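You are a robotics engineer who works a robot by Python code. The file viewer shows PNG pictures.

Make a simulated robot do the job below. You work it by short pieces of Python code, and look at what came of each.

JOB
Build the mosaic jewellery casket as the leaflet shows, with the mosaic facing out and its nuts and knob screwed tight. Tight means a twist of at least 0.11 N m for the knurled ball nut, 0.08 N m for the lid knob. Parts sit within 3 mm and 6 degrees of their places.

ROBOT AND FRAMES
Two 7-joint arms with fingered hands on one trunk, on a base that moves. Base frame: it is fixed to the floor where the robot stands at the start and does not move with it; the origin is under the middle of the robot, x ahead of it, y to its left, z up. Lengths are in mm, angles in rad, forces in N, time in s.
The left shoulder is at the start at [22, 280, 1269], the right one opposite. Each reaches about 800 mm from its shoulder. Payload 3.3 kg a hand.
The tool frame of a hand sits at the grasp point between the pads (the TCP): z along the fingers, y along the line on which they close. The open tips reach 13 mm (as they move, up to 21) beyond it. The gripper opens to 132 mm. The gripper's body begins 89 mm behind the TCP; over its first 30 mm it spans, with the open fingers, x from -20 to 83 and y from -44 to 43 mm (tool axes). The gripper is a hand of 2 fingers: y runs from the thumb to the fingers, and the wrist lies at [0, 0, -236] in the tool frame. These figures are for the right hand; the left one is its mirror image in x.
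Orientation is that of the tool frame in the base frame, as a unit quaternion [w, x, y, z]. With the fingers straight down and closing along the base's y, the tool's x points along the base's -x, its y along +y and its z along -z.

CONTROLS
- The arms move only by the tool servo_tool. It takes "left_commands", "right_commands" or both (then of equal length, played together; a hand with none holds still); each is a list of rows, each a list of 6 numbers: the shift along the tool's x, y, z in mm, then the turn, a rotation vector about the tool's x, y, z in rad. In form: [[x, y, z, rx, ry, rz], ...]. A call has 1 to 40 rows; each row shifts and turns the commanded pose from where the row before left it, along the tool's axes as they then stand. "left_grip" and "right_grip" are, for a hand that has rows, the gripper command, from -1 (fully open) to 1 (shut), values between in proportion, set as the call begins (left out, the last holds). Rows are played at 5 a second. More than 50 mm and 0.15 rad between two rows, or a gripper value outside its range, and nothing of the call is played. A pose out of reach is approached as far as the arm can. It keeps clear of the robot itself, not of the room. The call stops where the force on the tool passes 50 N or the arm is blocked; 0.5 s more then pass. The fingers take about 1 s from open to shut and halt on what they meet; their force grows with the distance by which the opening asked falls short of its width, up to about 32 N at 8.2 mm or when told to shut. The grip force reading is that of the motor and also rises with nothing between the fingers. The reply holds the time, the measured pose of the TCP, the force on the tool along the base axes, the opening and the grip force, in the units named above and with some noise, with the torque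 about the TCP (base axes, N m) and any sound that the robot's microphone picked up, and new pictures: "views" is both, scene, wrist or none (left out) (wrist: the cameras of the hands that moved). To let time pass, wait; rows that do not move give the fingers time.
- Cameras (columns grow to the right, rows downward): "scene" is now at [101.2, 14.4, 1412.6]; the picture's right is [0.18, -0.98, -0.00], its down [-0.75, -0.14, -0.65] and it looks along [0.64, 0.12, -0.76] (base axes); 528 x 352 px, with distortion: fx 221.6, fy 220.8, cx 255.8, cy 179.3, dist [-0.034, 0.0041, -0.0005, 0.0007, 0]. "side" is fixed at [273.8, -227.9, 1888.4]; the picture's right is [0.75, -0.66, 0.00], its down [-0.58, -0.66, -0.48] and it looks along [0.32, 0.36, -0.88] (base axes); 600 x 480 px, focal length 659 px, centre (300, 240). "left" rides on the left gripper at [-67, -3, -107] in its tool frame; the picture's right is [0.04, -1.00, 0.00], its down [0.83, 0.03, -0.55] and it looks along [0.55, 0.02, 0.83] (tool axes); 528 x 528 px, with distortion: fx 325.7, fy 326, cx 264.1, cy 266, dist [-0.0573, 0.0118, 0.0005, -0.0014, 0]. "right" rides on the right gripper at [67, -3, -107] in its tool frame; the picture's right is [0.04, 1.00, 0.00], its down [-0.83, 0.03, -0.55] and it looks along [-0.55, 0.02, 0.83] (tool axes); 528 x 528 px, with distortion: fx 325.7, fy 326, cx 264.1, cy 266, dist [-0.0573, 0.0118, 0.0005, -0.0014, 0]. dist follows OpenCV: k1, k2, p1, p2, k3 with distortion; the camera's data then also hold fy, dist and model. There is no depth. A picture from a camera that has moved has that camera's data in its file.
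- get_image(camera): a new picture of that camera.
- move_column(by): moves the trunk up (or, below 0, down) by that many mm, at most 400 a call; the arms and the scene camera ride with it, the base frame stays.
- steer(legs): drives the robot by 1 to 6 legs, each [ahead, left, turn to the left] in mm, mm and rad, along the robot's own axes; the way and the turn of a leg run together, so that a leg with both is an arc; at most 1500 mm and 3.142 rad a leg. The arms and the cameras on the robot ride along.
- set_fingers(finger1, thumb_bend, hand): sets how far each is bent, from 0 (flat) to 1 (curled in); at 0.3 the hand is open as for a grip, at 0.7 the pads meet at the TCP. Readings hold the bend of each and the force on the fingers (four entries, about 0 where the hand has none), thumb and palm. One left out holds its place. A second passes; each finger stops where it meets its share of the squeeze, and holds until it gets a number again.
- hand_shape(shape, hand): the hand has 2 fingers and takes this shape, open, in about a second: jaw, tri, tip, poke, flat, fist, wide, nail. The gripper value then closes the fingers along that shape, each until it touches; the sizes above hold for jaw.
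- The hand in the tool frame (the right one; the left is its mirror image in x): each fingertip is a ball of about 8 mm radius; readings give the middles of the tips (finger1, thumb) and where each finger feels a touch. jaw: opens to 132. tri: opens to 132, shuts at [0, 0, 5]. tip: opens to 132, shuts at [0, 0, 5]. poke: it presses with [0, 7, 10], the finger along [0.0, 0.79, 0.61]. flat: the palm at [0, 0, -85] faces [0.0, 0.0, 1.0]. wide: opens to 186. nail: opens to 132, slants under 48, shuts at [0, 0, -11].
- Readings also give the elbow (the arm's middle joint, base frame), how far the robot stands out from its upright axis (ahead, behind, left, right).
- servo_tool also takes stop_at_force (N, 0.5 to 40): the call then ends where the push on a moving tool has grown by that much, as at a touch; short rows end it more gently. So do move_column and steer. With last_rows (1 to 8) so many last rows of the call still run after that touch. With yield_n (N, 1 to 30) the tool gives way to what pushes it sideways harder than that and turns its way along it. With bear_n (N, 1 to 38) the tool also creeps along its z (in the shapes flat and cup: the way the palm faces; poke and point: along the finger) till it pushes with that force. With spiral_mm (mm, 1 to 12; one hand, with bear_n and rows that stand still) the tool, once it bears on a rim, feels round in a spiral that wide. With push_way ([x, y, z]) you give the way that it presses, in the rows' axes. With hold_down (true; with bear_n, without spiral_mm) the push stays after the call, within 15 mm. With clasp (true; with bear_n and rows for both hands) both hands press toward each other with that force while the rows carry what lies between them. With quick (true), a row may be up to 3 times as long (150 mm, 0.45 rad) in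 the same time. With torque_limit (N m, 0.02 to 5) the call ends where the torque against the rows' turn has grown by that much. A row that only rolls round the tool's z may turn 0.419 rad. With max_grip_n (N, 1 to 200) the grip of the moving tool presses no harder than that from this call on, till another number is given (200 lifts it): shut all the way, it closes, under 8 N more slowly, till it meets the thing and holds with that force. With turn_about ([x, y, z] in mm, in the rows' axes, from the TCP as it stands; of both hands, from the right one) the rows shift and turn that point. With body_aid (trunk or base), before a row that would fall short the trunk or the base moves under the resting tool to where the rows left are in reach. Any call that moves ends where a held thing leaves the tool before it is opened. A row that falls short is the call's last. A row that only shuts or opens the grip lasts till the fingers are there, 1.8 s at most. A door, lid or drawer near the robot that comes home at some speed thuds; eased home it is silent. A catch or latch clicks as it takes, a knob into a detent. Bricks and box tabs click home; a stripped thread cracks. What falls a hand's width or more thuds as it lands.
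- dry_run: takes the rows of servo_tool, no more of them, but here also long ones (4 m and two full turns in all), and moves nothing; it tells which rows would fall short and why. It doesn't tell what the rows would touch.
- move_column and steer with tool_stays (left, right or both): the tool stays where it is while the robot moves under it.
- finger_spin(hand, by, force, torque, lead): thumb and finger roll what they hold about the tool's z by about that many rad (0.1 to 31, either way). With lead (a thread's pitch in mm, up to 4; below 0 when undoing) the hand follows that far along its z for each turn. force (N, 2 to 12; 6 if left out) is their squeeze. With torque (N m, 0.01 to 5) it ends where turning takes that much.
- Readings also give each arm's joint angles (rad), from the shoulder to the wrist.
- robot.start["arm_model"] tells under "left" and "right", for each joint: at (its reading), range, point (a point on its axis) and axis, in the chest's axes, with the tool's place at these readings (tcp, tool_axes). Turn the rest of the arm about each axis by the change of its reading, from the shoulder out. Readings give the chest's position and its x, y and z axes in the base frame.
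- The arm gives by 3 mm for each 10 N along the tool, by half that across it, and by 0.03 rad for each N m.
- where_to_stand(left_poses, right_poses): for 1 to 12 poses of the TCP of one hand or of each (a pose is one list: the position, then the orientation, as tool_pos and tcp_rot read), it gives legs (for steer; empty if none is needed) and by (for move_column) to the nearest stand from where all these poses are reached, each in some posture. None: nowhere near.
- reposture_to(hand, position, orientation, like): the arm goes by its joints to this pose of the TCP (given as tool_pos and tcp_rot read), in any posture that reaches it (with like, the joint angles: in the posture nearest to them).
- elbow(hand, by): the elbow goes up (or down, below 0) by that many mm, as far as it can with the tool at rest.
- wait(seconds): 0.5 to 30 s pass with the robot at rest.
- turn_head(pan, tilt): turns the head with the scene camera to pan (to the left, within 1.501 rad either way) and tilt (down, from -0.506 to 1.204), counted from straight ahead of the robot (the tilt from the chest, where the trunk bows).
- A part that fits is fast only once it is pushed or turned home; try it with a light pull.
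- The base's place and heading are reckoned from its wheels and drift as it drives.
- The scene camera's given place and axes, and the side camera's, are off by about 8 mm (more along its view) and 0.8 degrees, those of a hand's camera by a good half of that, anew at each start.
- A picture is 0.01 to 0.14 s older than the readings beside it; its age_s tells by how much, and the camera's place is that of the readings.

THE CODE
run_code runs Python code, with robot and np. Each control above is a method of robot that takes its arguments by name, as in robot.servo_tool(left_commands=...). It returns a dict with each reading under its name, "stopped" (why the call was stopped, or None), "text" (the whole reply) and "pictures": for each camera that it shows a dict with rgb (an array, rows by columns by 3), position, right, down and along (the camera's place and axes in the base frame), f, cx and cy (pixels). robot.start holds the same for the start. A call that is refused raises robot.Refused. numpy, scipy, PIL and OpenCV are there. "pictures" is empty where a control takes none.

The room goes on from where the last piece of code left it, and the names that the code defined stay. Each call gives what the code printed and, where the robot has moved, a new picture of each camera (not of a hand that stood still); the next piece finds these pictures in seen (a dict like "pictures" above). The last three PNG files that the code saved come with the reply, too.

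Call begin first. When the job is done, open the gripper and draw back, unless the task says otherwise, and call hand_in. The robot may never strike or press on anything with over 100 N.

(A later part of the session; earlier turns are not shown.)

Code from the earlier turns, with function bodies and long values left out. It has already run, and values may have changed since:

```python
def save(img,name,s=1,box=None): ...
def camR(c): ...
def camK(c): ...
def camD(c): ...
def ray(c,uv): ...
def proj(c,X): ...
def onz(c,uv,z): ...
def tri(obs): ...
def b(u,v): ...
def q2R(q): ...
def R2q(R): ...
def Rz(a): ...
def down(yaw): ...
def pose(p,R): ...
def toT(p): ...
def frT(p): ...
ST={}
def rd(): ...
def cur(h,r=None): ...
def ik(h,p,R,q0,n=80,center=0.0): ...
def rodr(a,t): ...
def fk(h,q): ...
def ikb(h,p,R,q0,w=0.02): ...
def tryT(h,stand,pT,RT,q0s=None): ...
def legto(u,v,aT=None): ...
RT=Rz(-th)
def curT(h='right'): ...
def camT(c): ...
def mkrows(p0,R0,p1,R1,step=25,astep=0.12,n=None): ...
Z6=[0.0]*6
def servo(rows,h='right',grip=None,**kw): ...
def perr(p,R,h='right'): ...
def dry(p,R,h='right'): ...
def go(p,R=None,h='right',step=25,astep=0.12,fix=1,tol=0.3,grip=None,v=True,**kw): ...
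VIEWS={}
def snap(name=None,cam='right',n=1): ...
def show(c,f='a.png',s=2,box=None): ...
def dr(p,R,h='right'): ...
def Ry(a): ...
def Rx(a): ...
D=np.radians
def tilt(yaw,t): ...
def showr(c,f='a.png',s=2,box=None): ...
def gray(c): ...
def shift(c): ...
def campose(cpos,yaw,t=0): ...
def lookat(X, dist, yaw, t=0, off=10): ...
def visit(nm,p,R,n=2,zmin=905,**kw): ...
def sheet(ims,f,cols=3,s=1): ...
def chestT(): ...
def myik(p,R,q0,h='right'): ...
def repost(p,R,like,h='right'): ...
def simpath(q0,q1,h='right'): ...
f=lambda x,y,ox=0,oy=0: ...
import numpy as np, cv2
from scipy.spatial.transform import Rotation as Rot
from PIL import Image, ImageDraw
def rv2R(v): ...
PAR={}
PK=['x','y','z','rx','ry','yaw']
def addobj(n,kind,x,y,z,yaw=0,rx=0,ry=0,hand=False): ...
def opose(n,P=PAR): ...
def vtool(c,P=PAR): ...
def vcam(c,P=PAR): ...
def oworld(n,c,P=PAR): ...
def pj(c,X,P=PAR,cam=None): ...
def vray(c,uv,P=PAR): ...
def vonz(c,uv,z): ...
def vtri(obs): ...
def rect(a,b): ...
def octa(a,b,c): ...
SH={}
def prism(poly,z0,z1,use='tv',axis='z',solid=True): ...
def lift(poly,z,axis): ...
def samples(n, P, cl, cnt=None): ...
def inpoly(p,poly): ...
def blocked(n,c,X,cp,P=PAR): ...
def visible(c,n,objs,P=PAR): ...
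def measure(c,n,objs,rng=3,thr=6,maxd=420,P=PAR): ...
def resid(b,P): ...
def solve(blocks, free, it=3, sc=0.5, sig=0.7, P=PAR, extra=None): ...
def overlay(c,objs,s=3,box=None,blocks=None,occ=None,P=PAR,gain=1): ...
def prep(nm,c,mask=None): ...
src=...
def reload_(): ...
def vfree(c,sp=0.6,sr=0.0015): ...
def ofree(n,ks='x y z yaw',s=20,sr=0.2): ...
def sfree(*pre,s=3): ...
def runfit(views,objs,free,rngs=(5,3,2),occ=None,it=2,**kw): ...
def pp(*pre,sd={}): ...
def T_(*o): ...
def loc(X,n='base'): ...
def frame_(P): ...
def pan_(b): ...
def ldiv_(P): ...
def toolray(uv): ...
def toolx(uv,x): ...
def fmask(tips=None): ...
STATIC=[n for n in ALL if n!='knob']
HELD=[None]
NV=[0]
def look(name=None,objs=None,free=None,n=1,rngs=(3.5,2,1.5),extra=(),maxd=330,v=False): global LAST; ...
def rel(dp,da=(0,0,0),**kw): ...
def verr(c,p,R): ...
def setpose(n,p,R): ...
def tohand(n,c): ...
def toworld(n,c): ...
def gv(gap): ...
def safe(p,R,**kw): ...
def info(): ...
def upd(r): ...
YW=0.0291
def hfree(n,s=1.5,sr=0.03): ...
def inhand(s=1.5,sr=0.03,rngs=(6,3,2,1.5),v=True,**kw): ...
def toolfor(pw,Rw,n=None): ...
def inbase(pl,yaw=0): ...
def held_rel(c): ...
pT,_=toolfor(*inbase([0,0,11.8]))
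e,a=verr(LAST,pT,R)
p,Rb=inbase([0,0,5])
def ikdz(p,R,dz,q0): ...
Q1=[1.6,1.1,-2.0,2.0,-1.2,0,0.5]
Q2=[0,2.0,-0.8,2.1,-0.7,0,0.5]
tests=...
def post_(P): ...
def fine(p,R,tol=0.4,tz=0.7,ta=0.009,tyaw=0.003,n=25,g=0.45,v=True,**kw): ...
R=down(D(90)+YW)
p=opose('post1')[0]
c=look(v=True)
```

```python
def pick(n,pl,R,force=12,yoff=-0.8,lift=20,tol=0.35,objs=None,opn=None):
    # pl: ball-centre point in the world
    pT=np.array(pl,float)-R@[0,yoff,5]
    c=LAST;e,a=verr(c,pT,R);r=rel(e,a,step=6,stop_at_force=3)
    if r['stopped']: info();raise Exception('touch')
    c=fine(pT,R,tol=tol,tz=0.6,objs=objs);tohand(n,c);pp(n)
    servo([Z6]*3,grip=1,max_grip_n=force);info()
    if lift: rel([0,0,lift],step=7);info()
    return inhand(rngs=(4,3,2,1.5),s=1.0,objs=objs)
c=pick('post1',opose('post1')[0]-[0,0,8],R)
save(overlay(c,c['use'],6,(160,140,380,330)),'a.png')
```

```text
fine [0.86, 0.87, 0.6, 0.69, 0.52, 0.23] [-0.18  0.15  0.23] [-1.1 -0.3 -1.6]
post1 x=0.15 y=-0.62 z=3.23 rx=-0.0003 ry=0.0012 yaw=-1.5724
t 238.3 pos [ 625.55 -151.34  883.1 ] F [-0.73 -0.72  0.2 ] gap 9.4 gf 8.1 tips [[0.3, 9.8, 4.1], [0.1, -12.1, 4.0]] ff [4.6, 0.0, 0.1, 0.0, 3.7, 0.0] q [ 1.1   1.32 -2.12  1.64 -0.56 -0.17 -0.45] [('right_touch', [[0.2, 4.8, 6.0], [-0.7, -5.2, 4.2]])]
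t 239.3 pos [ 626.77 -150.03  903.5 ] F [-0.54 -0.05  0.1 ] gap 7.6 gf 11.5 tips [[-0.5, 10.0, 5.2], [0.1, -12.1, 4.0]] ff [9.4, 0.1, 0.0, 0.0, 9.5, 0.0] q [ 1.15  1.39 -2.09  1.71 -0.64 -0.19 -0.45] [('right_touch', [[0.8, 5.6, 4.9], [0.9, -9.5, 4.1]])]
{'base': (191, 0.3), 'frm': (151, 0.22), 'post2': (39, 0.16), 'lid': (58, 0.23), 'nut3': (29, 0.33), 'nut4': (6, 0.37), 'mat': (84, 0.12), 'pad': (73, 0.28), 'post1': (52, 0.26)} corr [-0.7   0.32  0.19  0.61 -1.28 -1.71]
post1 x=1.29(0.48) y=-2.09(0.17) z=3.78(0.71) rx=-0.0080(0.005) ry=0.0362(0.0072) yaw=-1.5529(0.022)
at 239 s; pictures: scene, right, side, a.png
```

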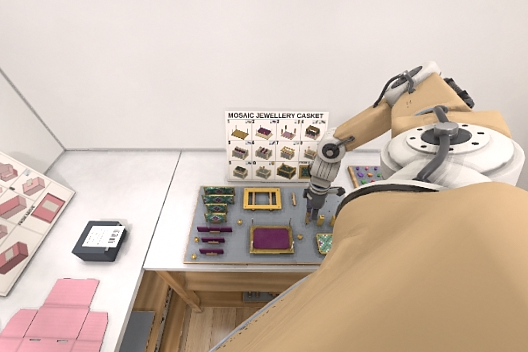

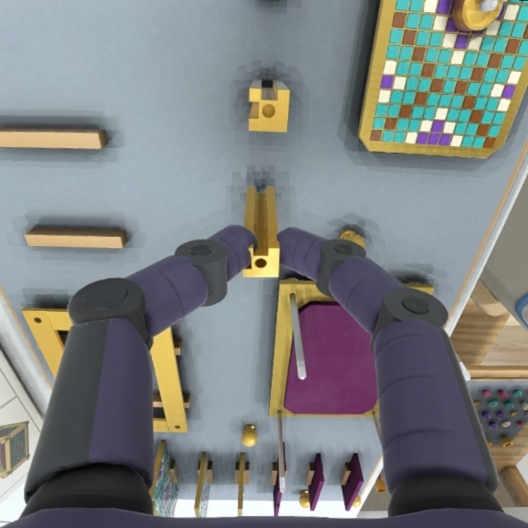

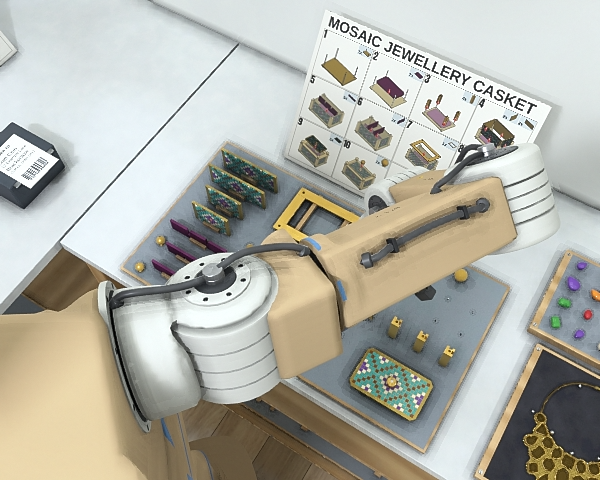

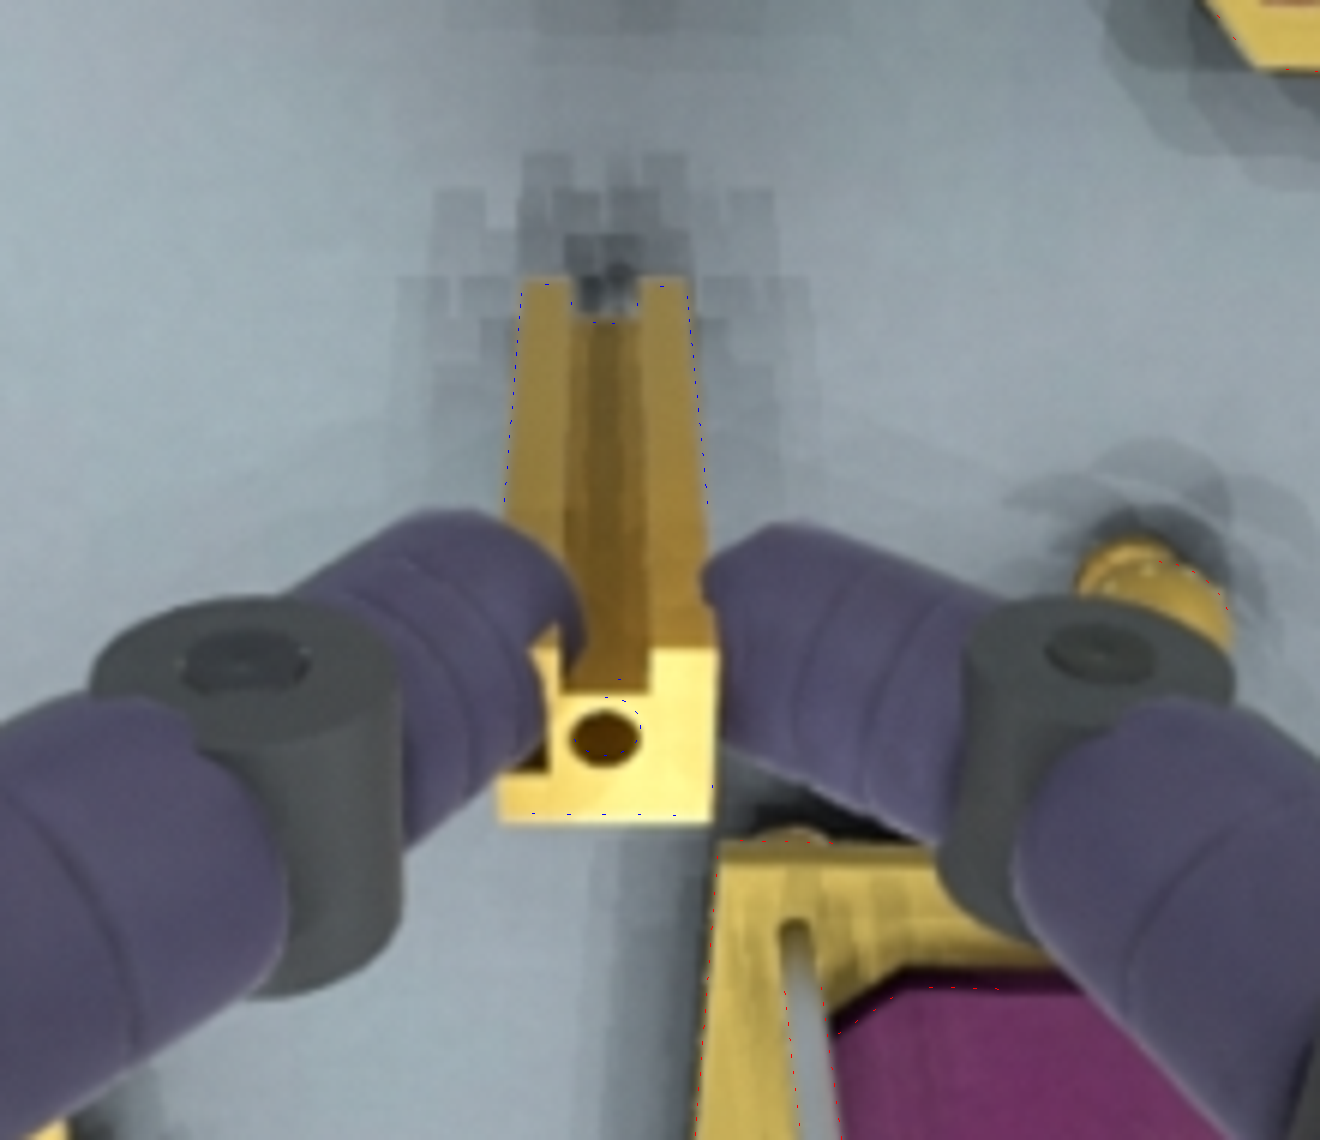

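```python
src=src.replace("k=cnt[i] if cnt is not None else max(1,int(L/2.5))","k=cnt[i] if cnt is not None else max(1,int(L/DENS.get(OBJ[n]['kind'],2.5)))").replace("m=min(0.45,1.2/L)","m=min(0.45,(0.6 if OBJ[n]['kind'] in DENS else 1.2)/L)")
DENS={'post':1.0};reload_()
gmask=fmask
def cmask(rgb,tips=None):
    g=gmask(tips);im=cv2.GaussianBlur(rgb,(3,3),0).astype(int);r_,g_,b_=im[...,0],im[...,1],im[...,2];mx=im.max(2);mn=im.min(2)
    fc=((r_>=g_-2)&(b_>g_+7)&(b_>r_+5)&(mx<175))|((mx-mn<12)&(mx<115))
    m=(cv2.dilate(g.astype(np.uint8),np.ones((7,7)))>0)&fc
    m=cv2.morphologyEx(m.astype(np.uint8),cv2.MORPH_OPEN,np.ones((3,3)));m=cv2.morphologyEx(m,cv2.MORPH_CLOSE,np.ones((5,5)))
    m=cv2.dilate(m,np.ones((5,5)))>0
    m|=cv2.erode(g.astype(np.uint8),np.ones((21,21)))>0
    return m
def fitview(c,objs=None,free=None,rngs=(3.5,2,1.5),extra=(),maxd=330,v=False):
    occ=STATIC+([HELD[0]] if HELD[0] else [])+[e for e in extra if e not in STATIC and e!=HELD[0]]
    fr=vfree(c);fr.update(free or {})
    use=list([o for o in STATIC if o not in NOUSE] if objs is None else objs);use+=[e for e in extra if e not in use]
    cam=vcam(c)
    use=[o for o in use if o=='mat' or np.linalg.norm(oworld(o,c)[0]-cam[0])<maxd+60]
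    occ=[o for o in occ if o!='mat' and np.linalg.norm(oworld(o,c)[0]-cam[0])<maxd+60]
    for rg in rngs:
        B=[b for o in use for b in [measure(c,o,occ,rg,maxd=maxd)] if b]
        sd=solve(B,fr,2,sc=max(0.4,rg/3))
    c['B']=B;c['sd']=sd;c['use']=use;c['occ']=occ
    if v: print({b['n']:(len(b['i']),float(np.median(np.abs(resid(b,PAR))).round(2))) for b in B},'corr',np.array([PAR[c['name']+'.'+k]*(1 if i<3 else 1000) for i,k in enumerate(PK)]))
    return c
NOUSE=set()
def look(name=None,n=1,**kw):
    global LAST
    c=snap(n=n);NV[0]+=1;nm=name or 'n%d'%NV[0];prep(nm,c,cmask(c['rgb']))
    if name: VIEWS[name]=c
    LAST=fitview(c,**kw);return LAST
def post_(P):
    a,g,d=P['POST.a'],P['POST.g'],P['POST.d']
    poly=[(a,a),(-a,a),(-a,-a),(-g,-a),(-g,-d),(g,-d),(g,-a),(a,-a),(a,-g),(d,-g),(d,g),(a,g)]
    return [prism(poly,-P['POST.h'],0,'tb'),prism(rect(a,a),-P['POST.h'],0,'v',solid=False),('circ',(0,0,0),P['POST.r'])]
SH['post']=post_
c=inhand(rngs=(4,3,3,2,1.5),s=2,sr=0.06,n=3)
c=inhand(rngs=(2,1.5),s=2,sr=0.06,n=3)
o=overlay(c,c['use'],6,(160,140,380,330));m=np.array(Image.fromarray(c['mask']).crop((160,140,380,330)).resize(o.shape[1::-1]));o[m]=o[m]//2
save(o,'a.png')
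```

```text
{'base': (195, 0.29), 'frm': (171, 0.21), 'post2': (110, 0.17), 'lid': (58, 0.22), 'nut3': (29, 0.34), 'nut4': (12, 0.53), 'mat': (91, 0.13), 'pad': (83, 0.26), 'post1': (170, 0.08)} corr [-0.7   0.33  0.18  0.62 -1.27 -1.72]
post1 x=3.03(0.31) y=-2.07(0.055) z=2.59(0.48) rx=-0.0045(0.0021) ry=0.0690(0.0043) yaw=-1.5269(0.011)
{'base': (195, 0.29), 'frm': (170, 0.22), 'post2': (110, 0.16), 'lid': (59, 0.23), 'nut3': (28, 0.33), 'nut4': (12, 0.51), 'mat': (89, 0.12), 'pad': (82, 0.25), 'post1': (172, 0.08)} corr [-0.69  0.33  0.18  0.55 -1.28 -1.66]
post1 x=3.09(0.31) y=-2.07(0.053) z=2.50(0.48) rx=-0.0046(0.0021) ry=0.0668(0.0041) yaw=-1.5274(0.011)
at 239 s; pictures: a.png
```

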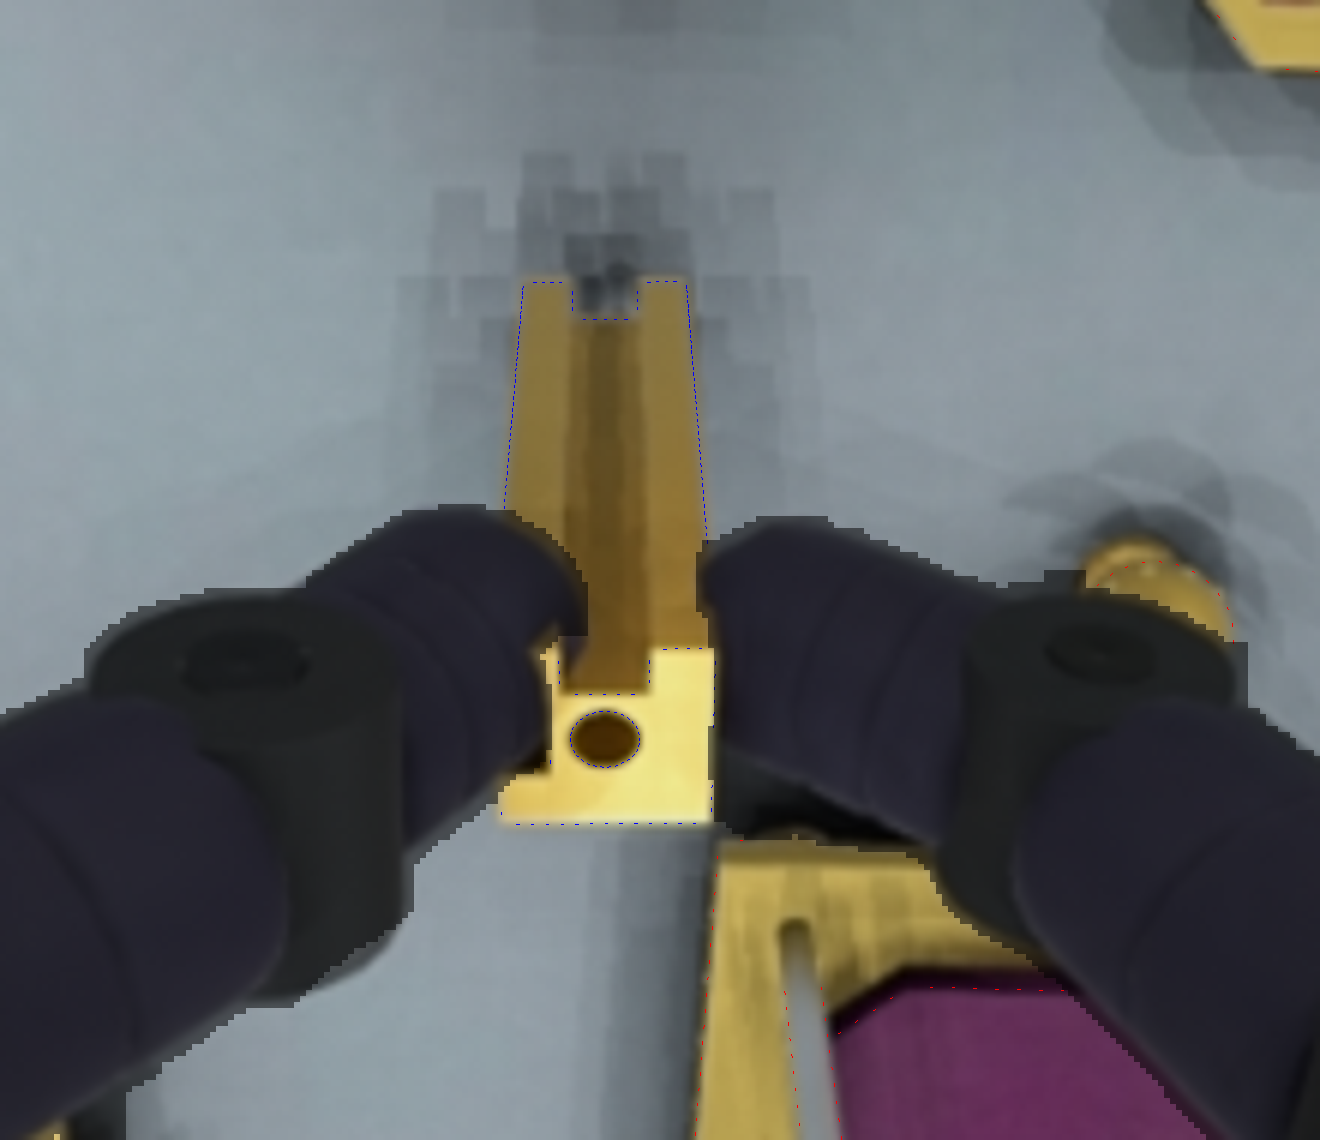

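```python
upd(robot.wait(seconds=4));info();c=inhand(rngs=(3,2,1.5),s=2,sr=0.06,n=2)
rel([0,0,4],step=4);rel([0,0,-4],step=4);info();c=inhand(rngs=(3,2,1.5),s=2,sr=0.06,n=2)
save(overlay(c,c['use'],6,(160,140,380,330)),'a.png')
```

```text
t 243.3 pos [ 626.77 -150.03  903.2 ] F [ 0.95  0.04 -0.4 ] gap 7.3 gf 11.7 tips [[-0.5, 10.0, 5.2], [0.2, -11.2, 4.2]] ff [10.1, 0.1, 0.0, 0.0, 10.1, 0.1] q [ 1.15  1.39 -2.09  1.71 -0.64 -0.19 -0.45] [('right_touch', [[-0.3, 5.1, 4.7], [0.0, -9.2, 4.8]])]
{'base': (200, 0.29), 'frm': (171, 0.17), 'post2': (110, 0.17), 'lid': (58, 0.23), 'nut3': (29, 0.42), 'nut4': (12, 0.51), 'mat': (89, 0.13), 'pad': (82, 0.28), 'post1': (173, 0.08)} corr [-0.66  0.37  0.17  0.69 -1.28 -1.88]
post1 x=3.12(0.31) y=-1.91(0.052) z=2.43(0.48) rx=-0.0081(0.0021) ry=0.0792(0.0037) yaw=-1.5284(0.01)
t 244.5 pos [ 626.63 -149.78  904.1 ] F [-0.26 -0.55 -1.3 ] gap 7.1 gf 12.1 tips [[-0.5, 10.0, 5.2], [0.2, -11.2, 4.2]] ff [10.0, 0.0, 0.1, 0.1, 10.1, 0.0] q [ 1.15  1.39 -2.09  1.71 -0.65 -0.18 -0.46] [('right_touch', [[-0.4, 4.9, 5.3], [0.1, -8.7, 3.7]])]
{'base': (198, 0.31), 'frm': (172, 0.21), 'post2': (110, 0.19), 'lid': (59, 0.21), 'nut3': (29, 0.36), 'nut4': (12, 0.56), 'mat': (90, 0.09), 'pad': (79, 0.26), 'post1': (172, 0.1)} corr [-0.34 -0.21 -0.02  0.36 -1.72  0.17]
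post1 x=3.17(0.31) y=-1.90(0.053) z=2.35(0.48) rx=-0.0089(0.002) ry=0.0803(0.0036) yaw=-1.5294(0.01)
at 245 s; pictures: scene, side, a.png
```

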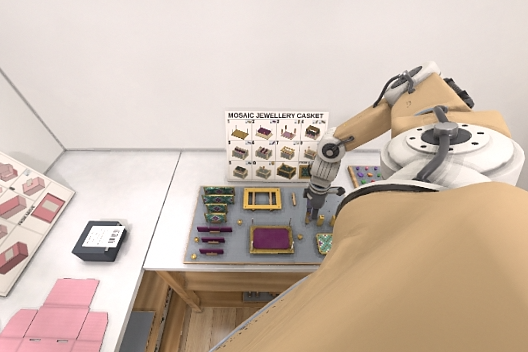

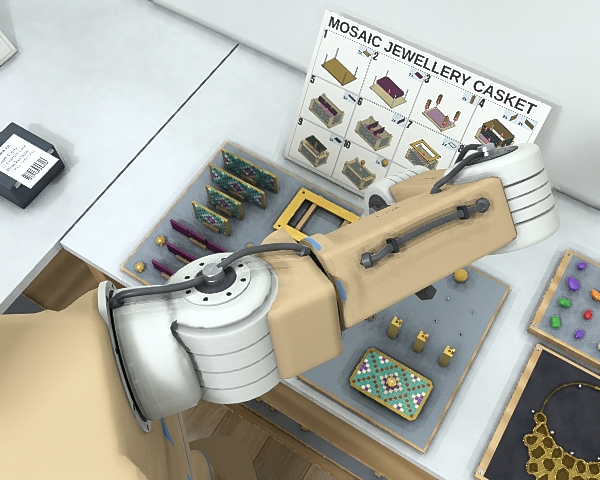

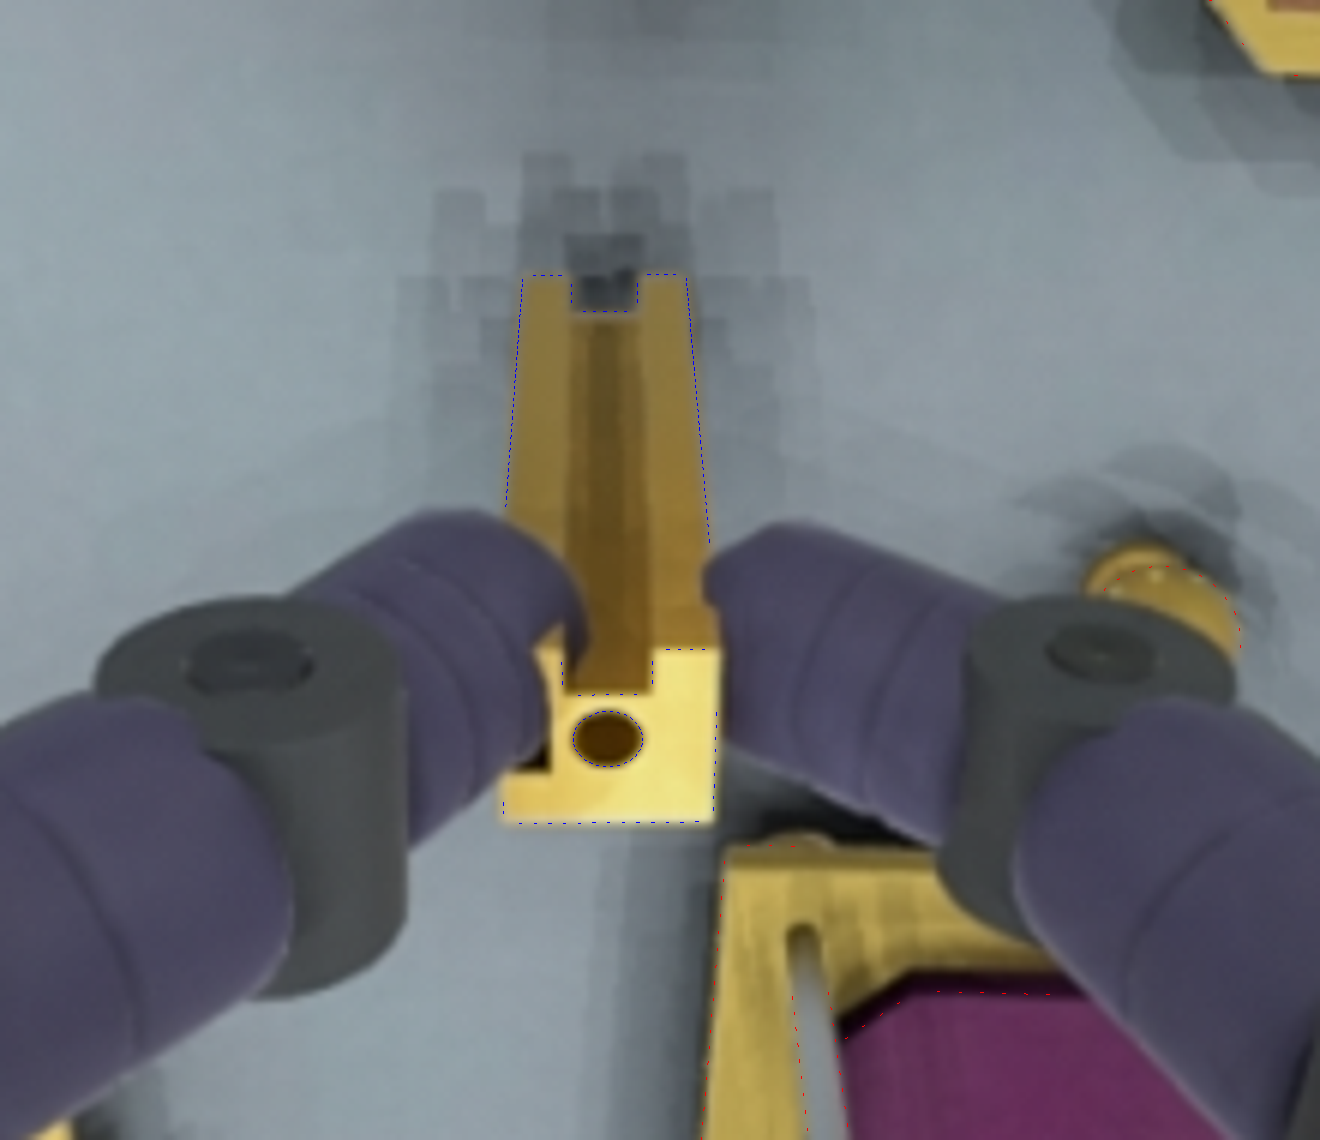

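```python
X,e=T_(('p0',33/3-.5,694/3-.5),('x0',560/1.5,309/1.5),('x1',(1204-792)/1.5,450/1.5),('x2',358/1.5,(947-792)/1.5));print(loc(X),e)
NOUSE={'pad'}
CORN={'FL':(-1,1,0),'FR':(-1,-1,90),'BR':(1,-1,180),'BL':(1,1,270)}
def posttarget(k,gap):
    sx,sy,yw=CORN[k];return inbase([43*sx,66*sy,gap+PAR['POST.h']],D(yw))
def ptpose(c,pl):
    p,R=oworld(HELD[0],c);return loc(p+R@np.array(pl,float))
p0,R0=curT();safe([p0[0],p0[1],985],R0,step=15)
pT,R=toolfor(*posttarget('FL',82));print(pT,R[:,2]);safe(pT,R,step=18,astep=0.08)
c=inhand(rngs=(4,3,2,1.5),s=0.5,sr=0.02,n=2);print(ptpose(c,[0,0,-56.6]),ptpose(c,[0,0,0]))
save(overlay(c,c['use'],2.5),'a.png')
```

```text
[ 42.62 -65.69  65.4 ] [0.35, 0.28, 0.37, 0.43]
[510.39  44.13 978.51] [-0.01  0.08 -1.  ]
{'base': (199, 0.14), 'frm': (68, 0.1), 'sp1': (3, 0.11), 'sp2': (32, 0.13), 'lp1': (78, 0.13), 'lp2': (16, 0.03), 'ld': (23, 0.14), 'sd1': (36, 0.14), 'sd2': (56, 0.24), 'nut3': (29, 0.2), 'mat': (66, 0.11), 'post1': (168, 0.06)} corr [ 0.64  0.2   0.24  0.36 -0.75 -0.54]
post1 x=3.21(0.21) y=-1.82(0.052) z=2.35(0.32) rx=-0.0177(0.0019) ry=0.0895(0.0029) yaw=-1.5366(0.0093)
[-42.91  66.64  80.41] [-43.63  66.92 137.01]
at 249 s; pictures: scene, right, side, a.png
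```

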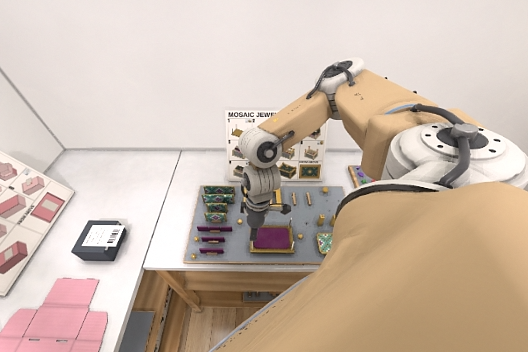

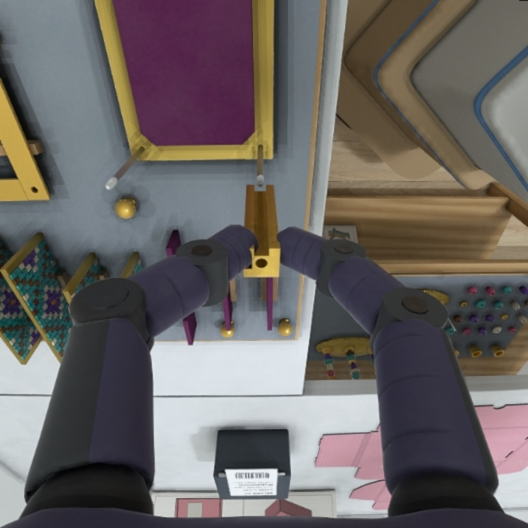

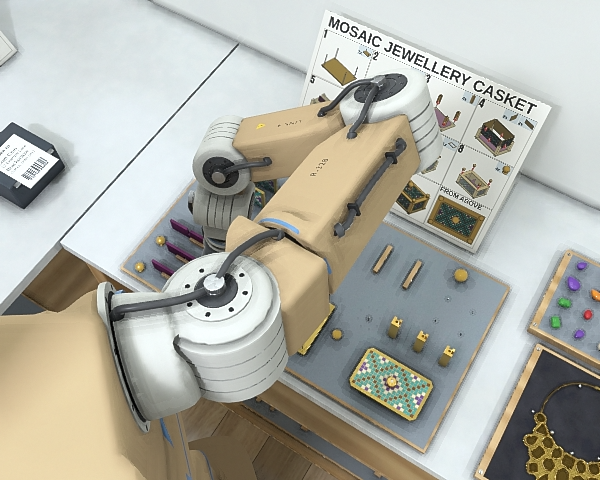

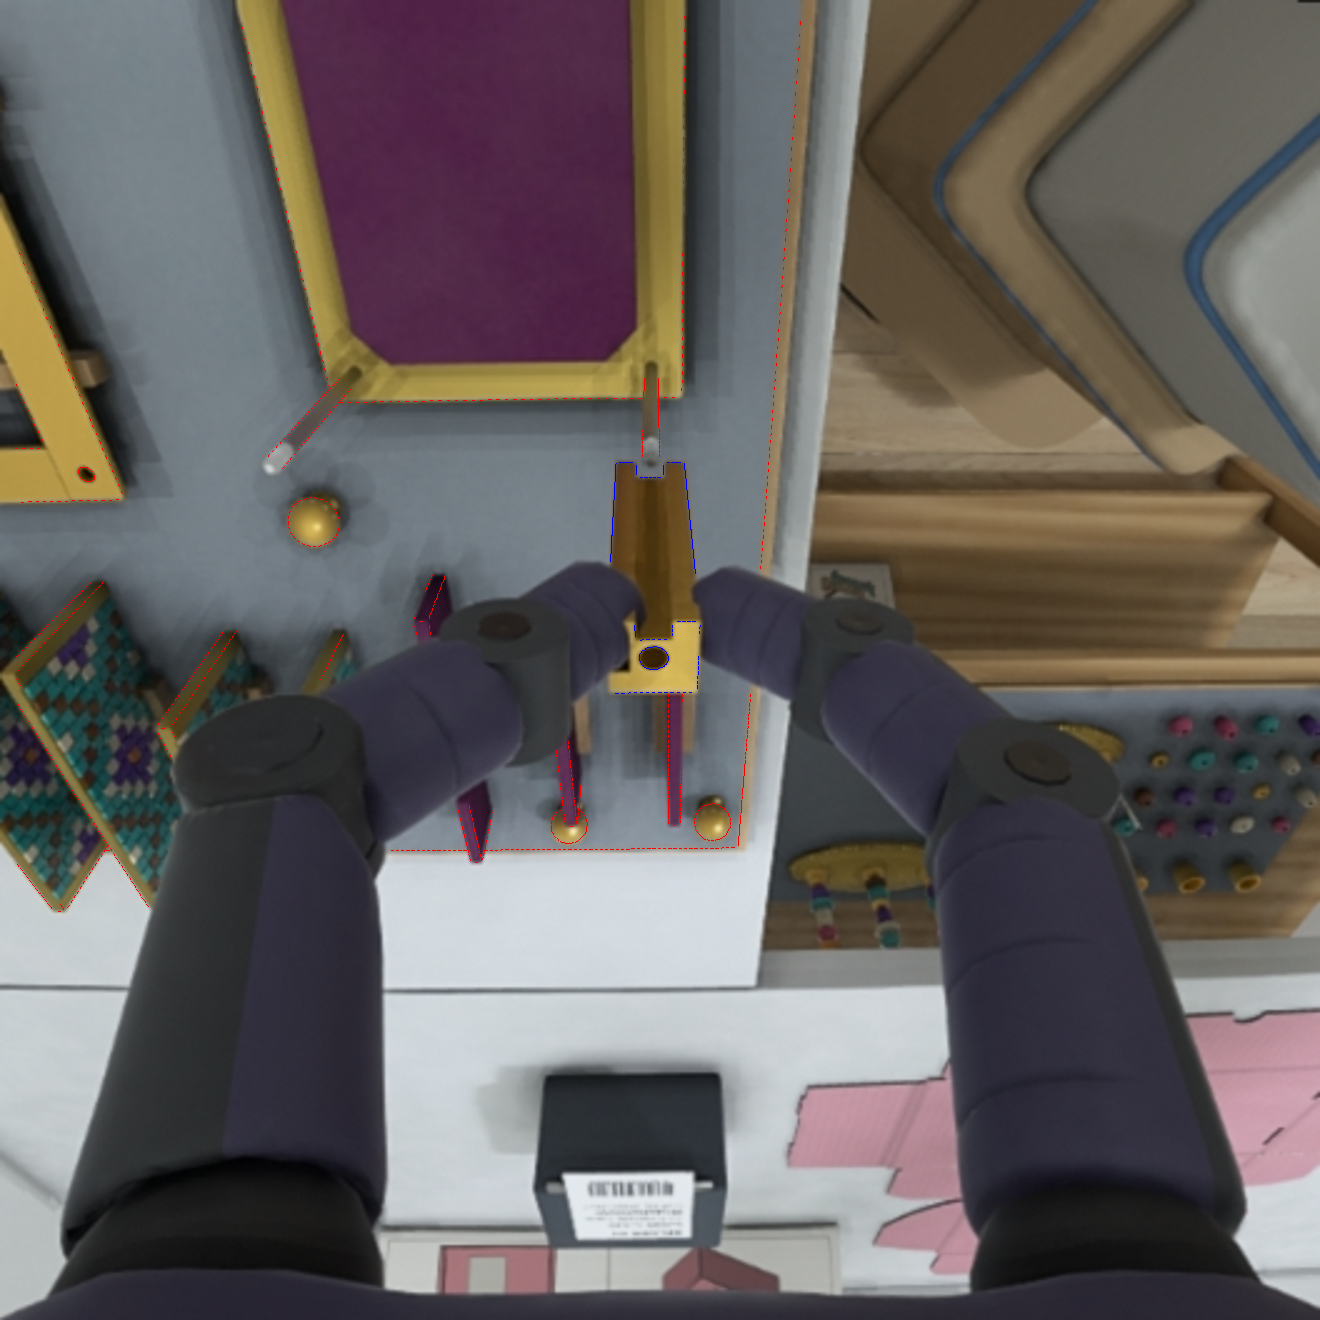

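```python
def herr(c,pl,tgt,yaw,tiltv=(0,0,0)):
    p,R=oworld(HELD[0],c);pw,Rw=inbase(tgt,yaw);Rw=rv2R(np.array(tiltv,float))@Rw;x=p+R@np.array(pl,float)
    return pw-x,Rot.from_matrix(Rw@R.T).as_rotvec(),x
def hmove(c,x,e,a,**kw):
    tp=vtool(c)[0];return rel(e+(rv2R(a)-np.eye(3))@(tp-x),a,**kw)
def align(pl,tgt,yaw,tol=0.3,tz=0.6,ta=0.009,tyaw=0.012,n=25,g=0.45,hs=0.3,hr=0.01,tiltv=(0,0,0),v=True,objs=None,**kw):
    H=[]
    for i in range(n):
        c=inhand(rngs=(3.5,2,1.5),s=hs,sr=hr,v=False,objs=objs);e,a,x=herr(c,pl,tgt,yaw,tiltv);H.append(round(float(np.linalg.norm(e[:2])),2))
        big=np.abs(a)>[ta,ta,tyaw]
        if np.linalg.norm(e[:2])<tol and abs(e[2])<tz and not big.any(): break
        if np.linalg.norm(e[:2])>8: print('far',e);break
        if i<n-1:
            r=hmove(c,x,e*(g if np.linalg.norm(e)<1.5 else 0.75),np.where(big,a*0.7,0),step=8,**kw)
            if r['stopped']: break
    c['ok']=np.linalg.norm(e[:2])<tol
    if v: print('align',H,e,(a*1000).round(1));pp(HELD[0])
    return c
def F(): return RT@np.array(ST.get('right_mean force',ST['right_force']))
def feed(pl,tgt,yaw,dz,f=4,step=2,corr=0.0,ca=0.0,hs=0.4,hr=0.02,objs=None,tiltv=(0,0,0)):
    c=LAST;e,a,x=herr(c,pl,tgt,yaw,tiltv);e=e*corr;e[2]=-dz
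    r=hmove(c,x,e,a*ca,step=step,stop_at_force=f);st=r['stopped'];rd()
    c=inhand(rngs=(4,2.5,1.5),s=hs,sr=hr,v=False,objs=objs);e,a,x=herr(c,pl,tgt,yaw,tiltv)
    print('pt',loc(x),'ang',(-a*1000).round(),'F',F().round(1),'inhand',np.array([PAR[HELD[0]+'.'+k]*(1 if i<3 else 1000) for i,k in enumerate(PK)]).round(1))
    return st
PB=[0,0,-56.6]
c=align(PB,[-43,66,68],0)
st=feed(PB,[-43,66,0],0,4)
if not st: st=feed(PB,[-43,66,0],0,6)
save(overlay(LAST,LAST['use'],6,(160,110,380,330)),'a.png')
```

```text
align [0.64, 1.5, 0.76, 0.68, 0.47, 0.57, 0.75, 0.7, 0.42, 0.25] [ 0.16 -0.19 -0.03] [ 7.3  3.2 10.5]
post1 x=3.20 y=-1.82 z=2.37 rx=-0.0188 ry=0.0890 yaw=-1.5404
pt [-43.12  66.24  63.64] ang [-7. -3. -9.] F [-0.1  0.1 -0.5] inhand [    3.2    -1.8     2.4   -18.8    89.1 -1539.2]
pt [-42.87  65.88  58.41] ang [ 4. -3. -9.] F [ 0.  -0.1 -0.5] inhand [    3.1    -1.8     2.4   -18.3    77.7 -1539.4]
at 257 s; pictures: scene, right, side, a.png
```

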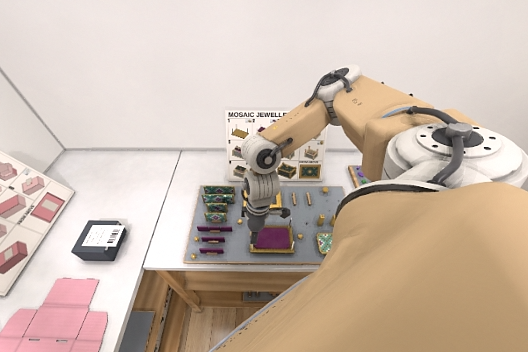

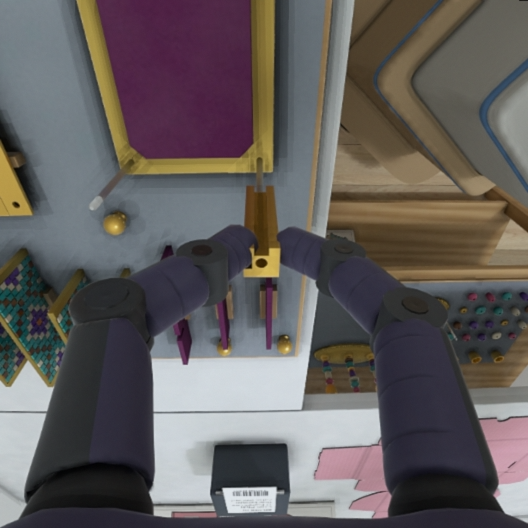

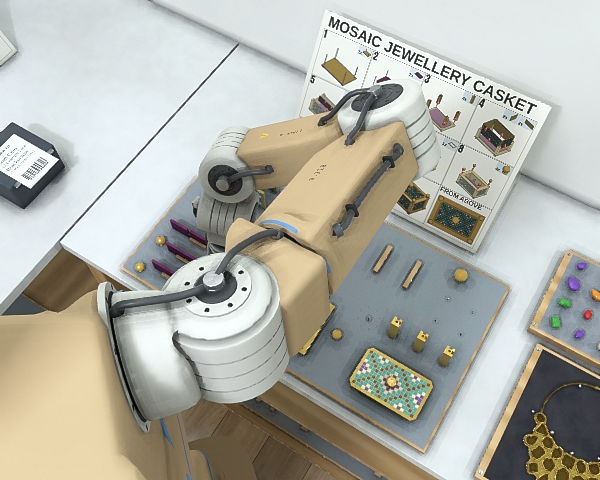

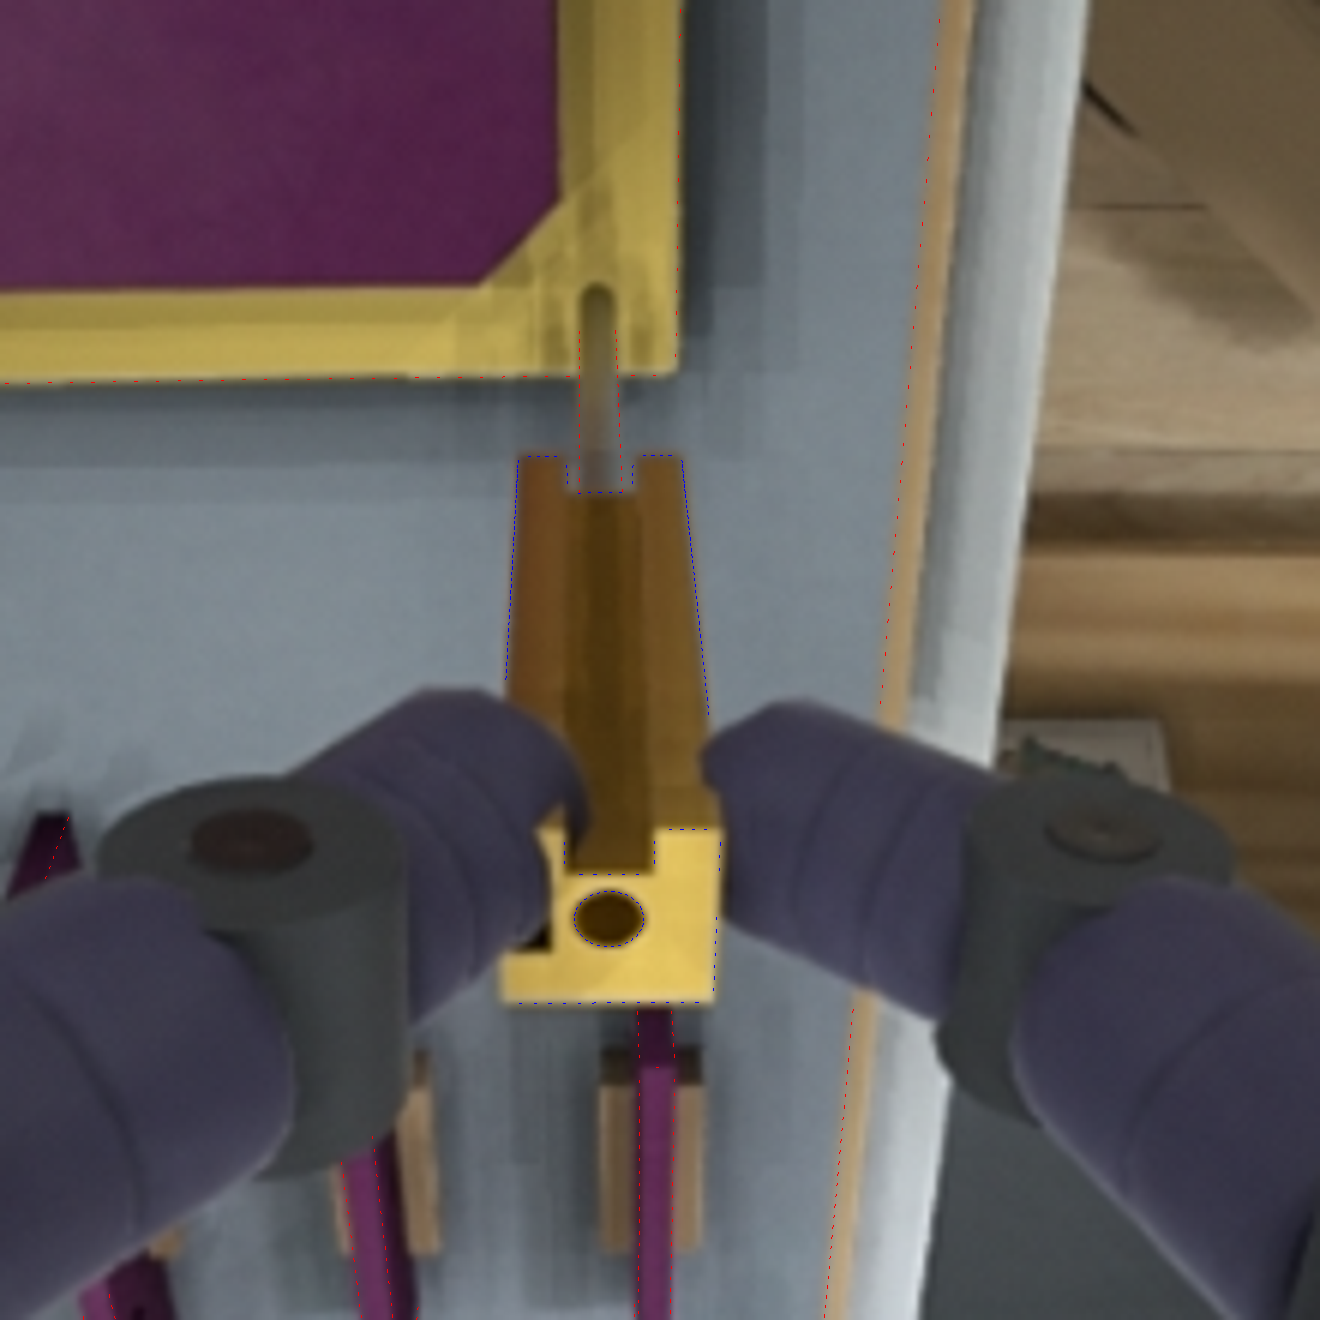

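```python
PT=[0,0,-8]
for dz in (12,15,15,12):
    st=feed(PT,[-43,66,0],0,dz,step=4,corr=0.5,f=5)
    if st: break
if not st:
    st=feed(PT,[-43,66,0],0,loc(oworld('post1',LAST)[0])[2]-56.6+0.5,step=1.5,corr=0.3,f=3)
info();save(overlay(LAST,LAST['use'],6,(160,110,380,330)),'a.png')
```

```text
pt [-43.06  65.99  95.3 ] ang [ 6. -1. -9.] F [-0.   0.4 -0.7] inhand [    3.1    -1.8     2.4   -17.3    76.7 -1539.4]
pt [-43.64  66.6   80.15] ang [-10. -15. -32.] F [ 0.4 -0.  -0.7] inhand [    2.9    -2.      2.1   -31.4    91.8 -1562.1]
pt [-43.45  65.35  64.08] ang [  6. -15. -20.] F [ 0.   0.2 -0.9] inhand [    2.6    -1.9     1.6   -30.7    75.8 -1550.1]
pt [-43.33  65.23  52.06] ang [  1.  -2. -17.] F [ 0.   0.  -0.6] inhand [    2.4    -2.2     1.5   -17.8    79.5 -1547.7]
STOPPED: stopped in row 3 (right hand): the force on the tool changed by as much as was asked; the commanded pose now lies on the row's line, as far along as the tool got
pt [-42.75  65.74  49.25] ang [  1.  -0. -13.] F [-0.8 -1.4  0.1] inhand [    2.2    -2.2     1.6   -15.8    79.2 -1543.1]
t 265.9 pos [510.63  45.23 897.6 ] F [ 0.26 -1.95  0.7 ] gap 5.4 gf 11.8 tips [[-0.5, 10.0, 5.2], [-0.4, -10.5, 3.2]] ff [11.7, 0.0, 0.1, 0.1, 11.5, 0.1] q [ 1.16  0.86 -1.99  1.85 -0.82 -0.45  0.19] [('right_touch', [[0.1, 5.3, 5.0], [-0.2, -9.1, 4.3]])]
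at 266 s; pictures: scene, right, side, a.png
```

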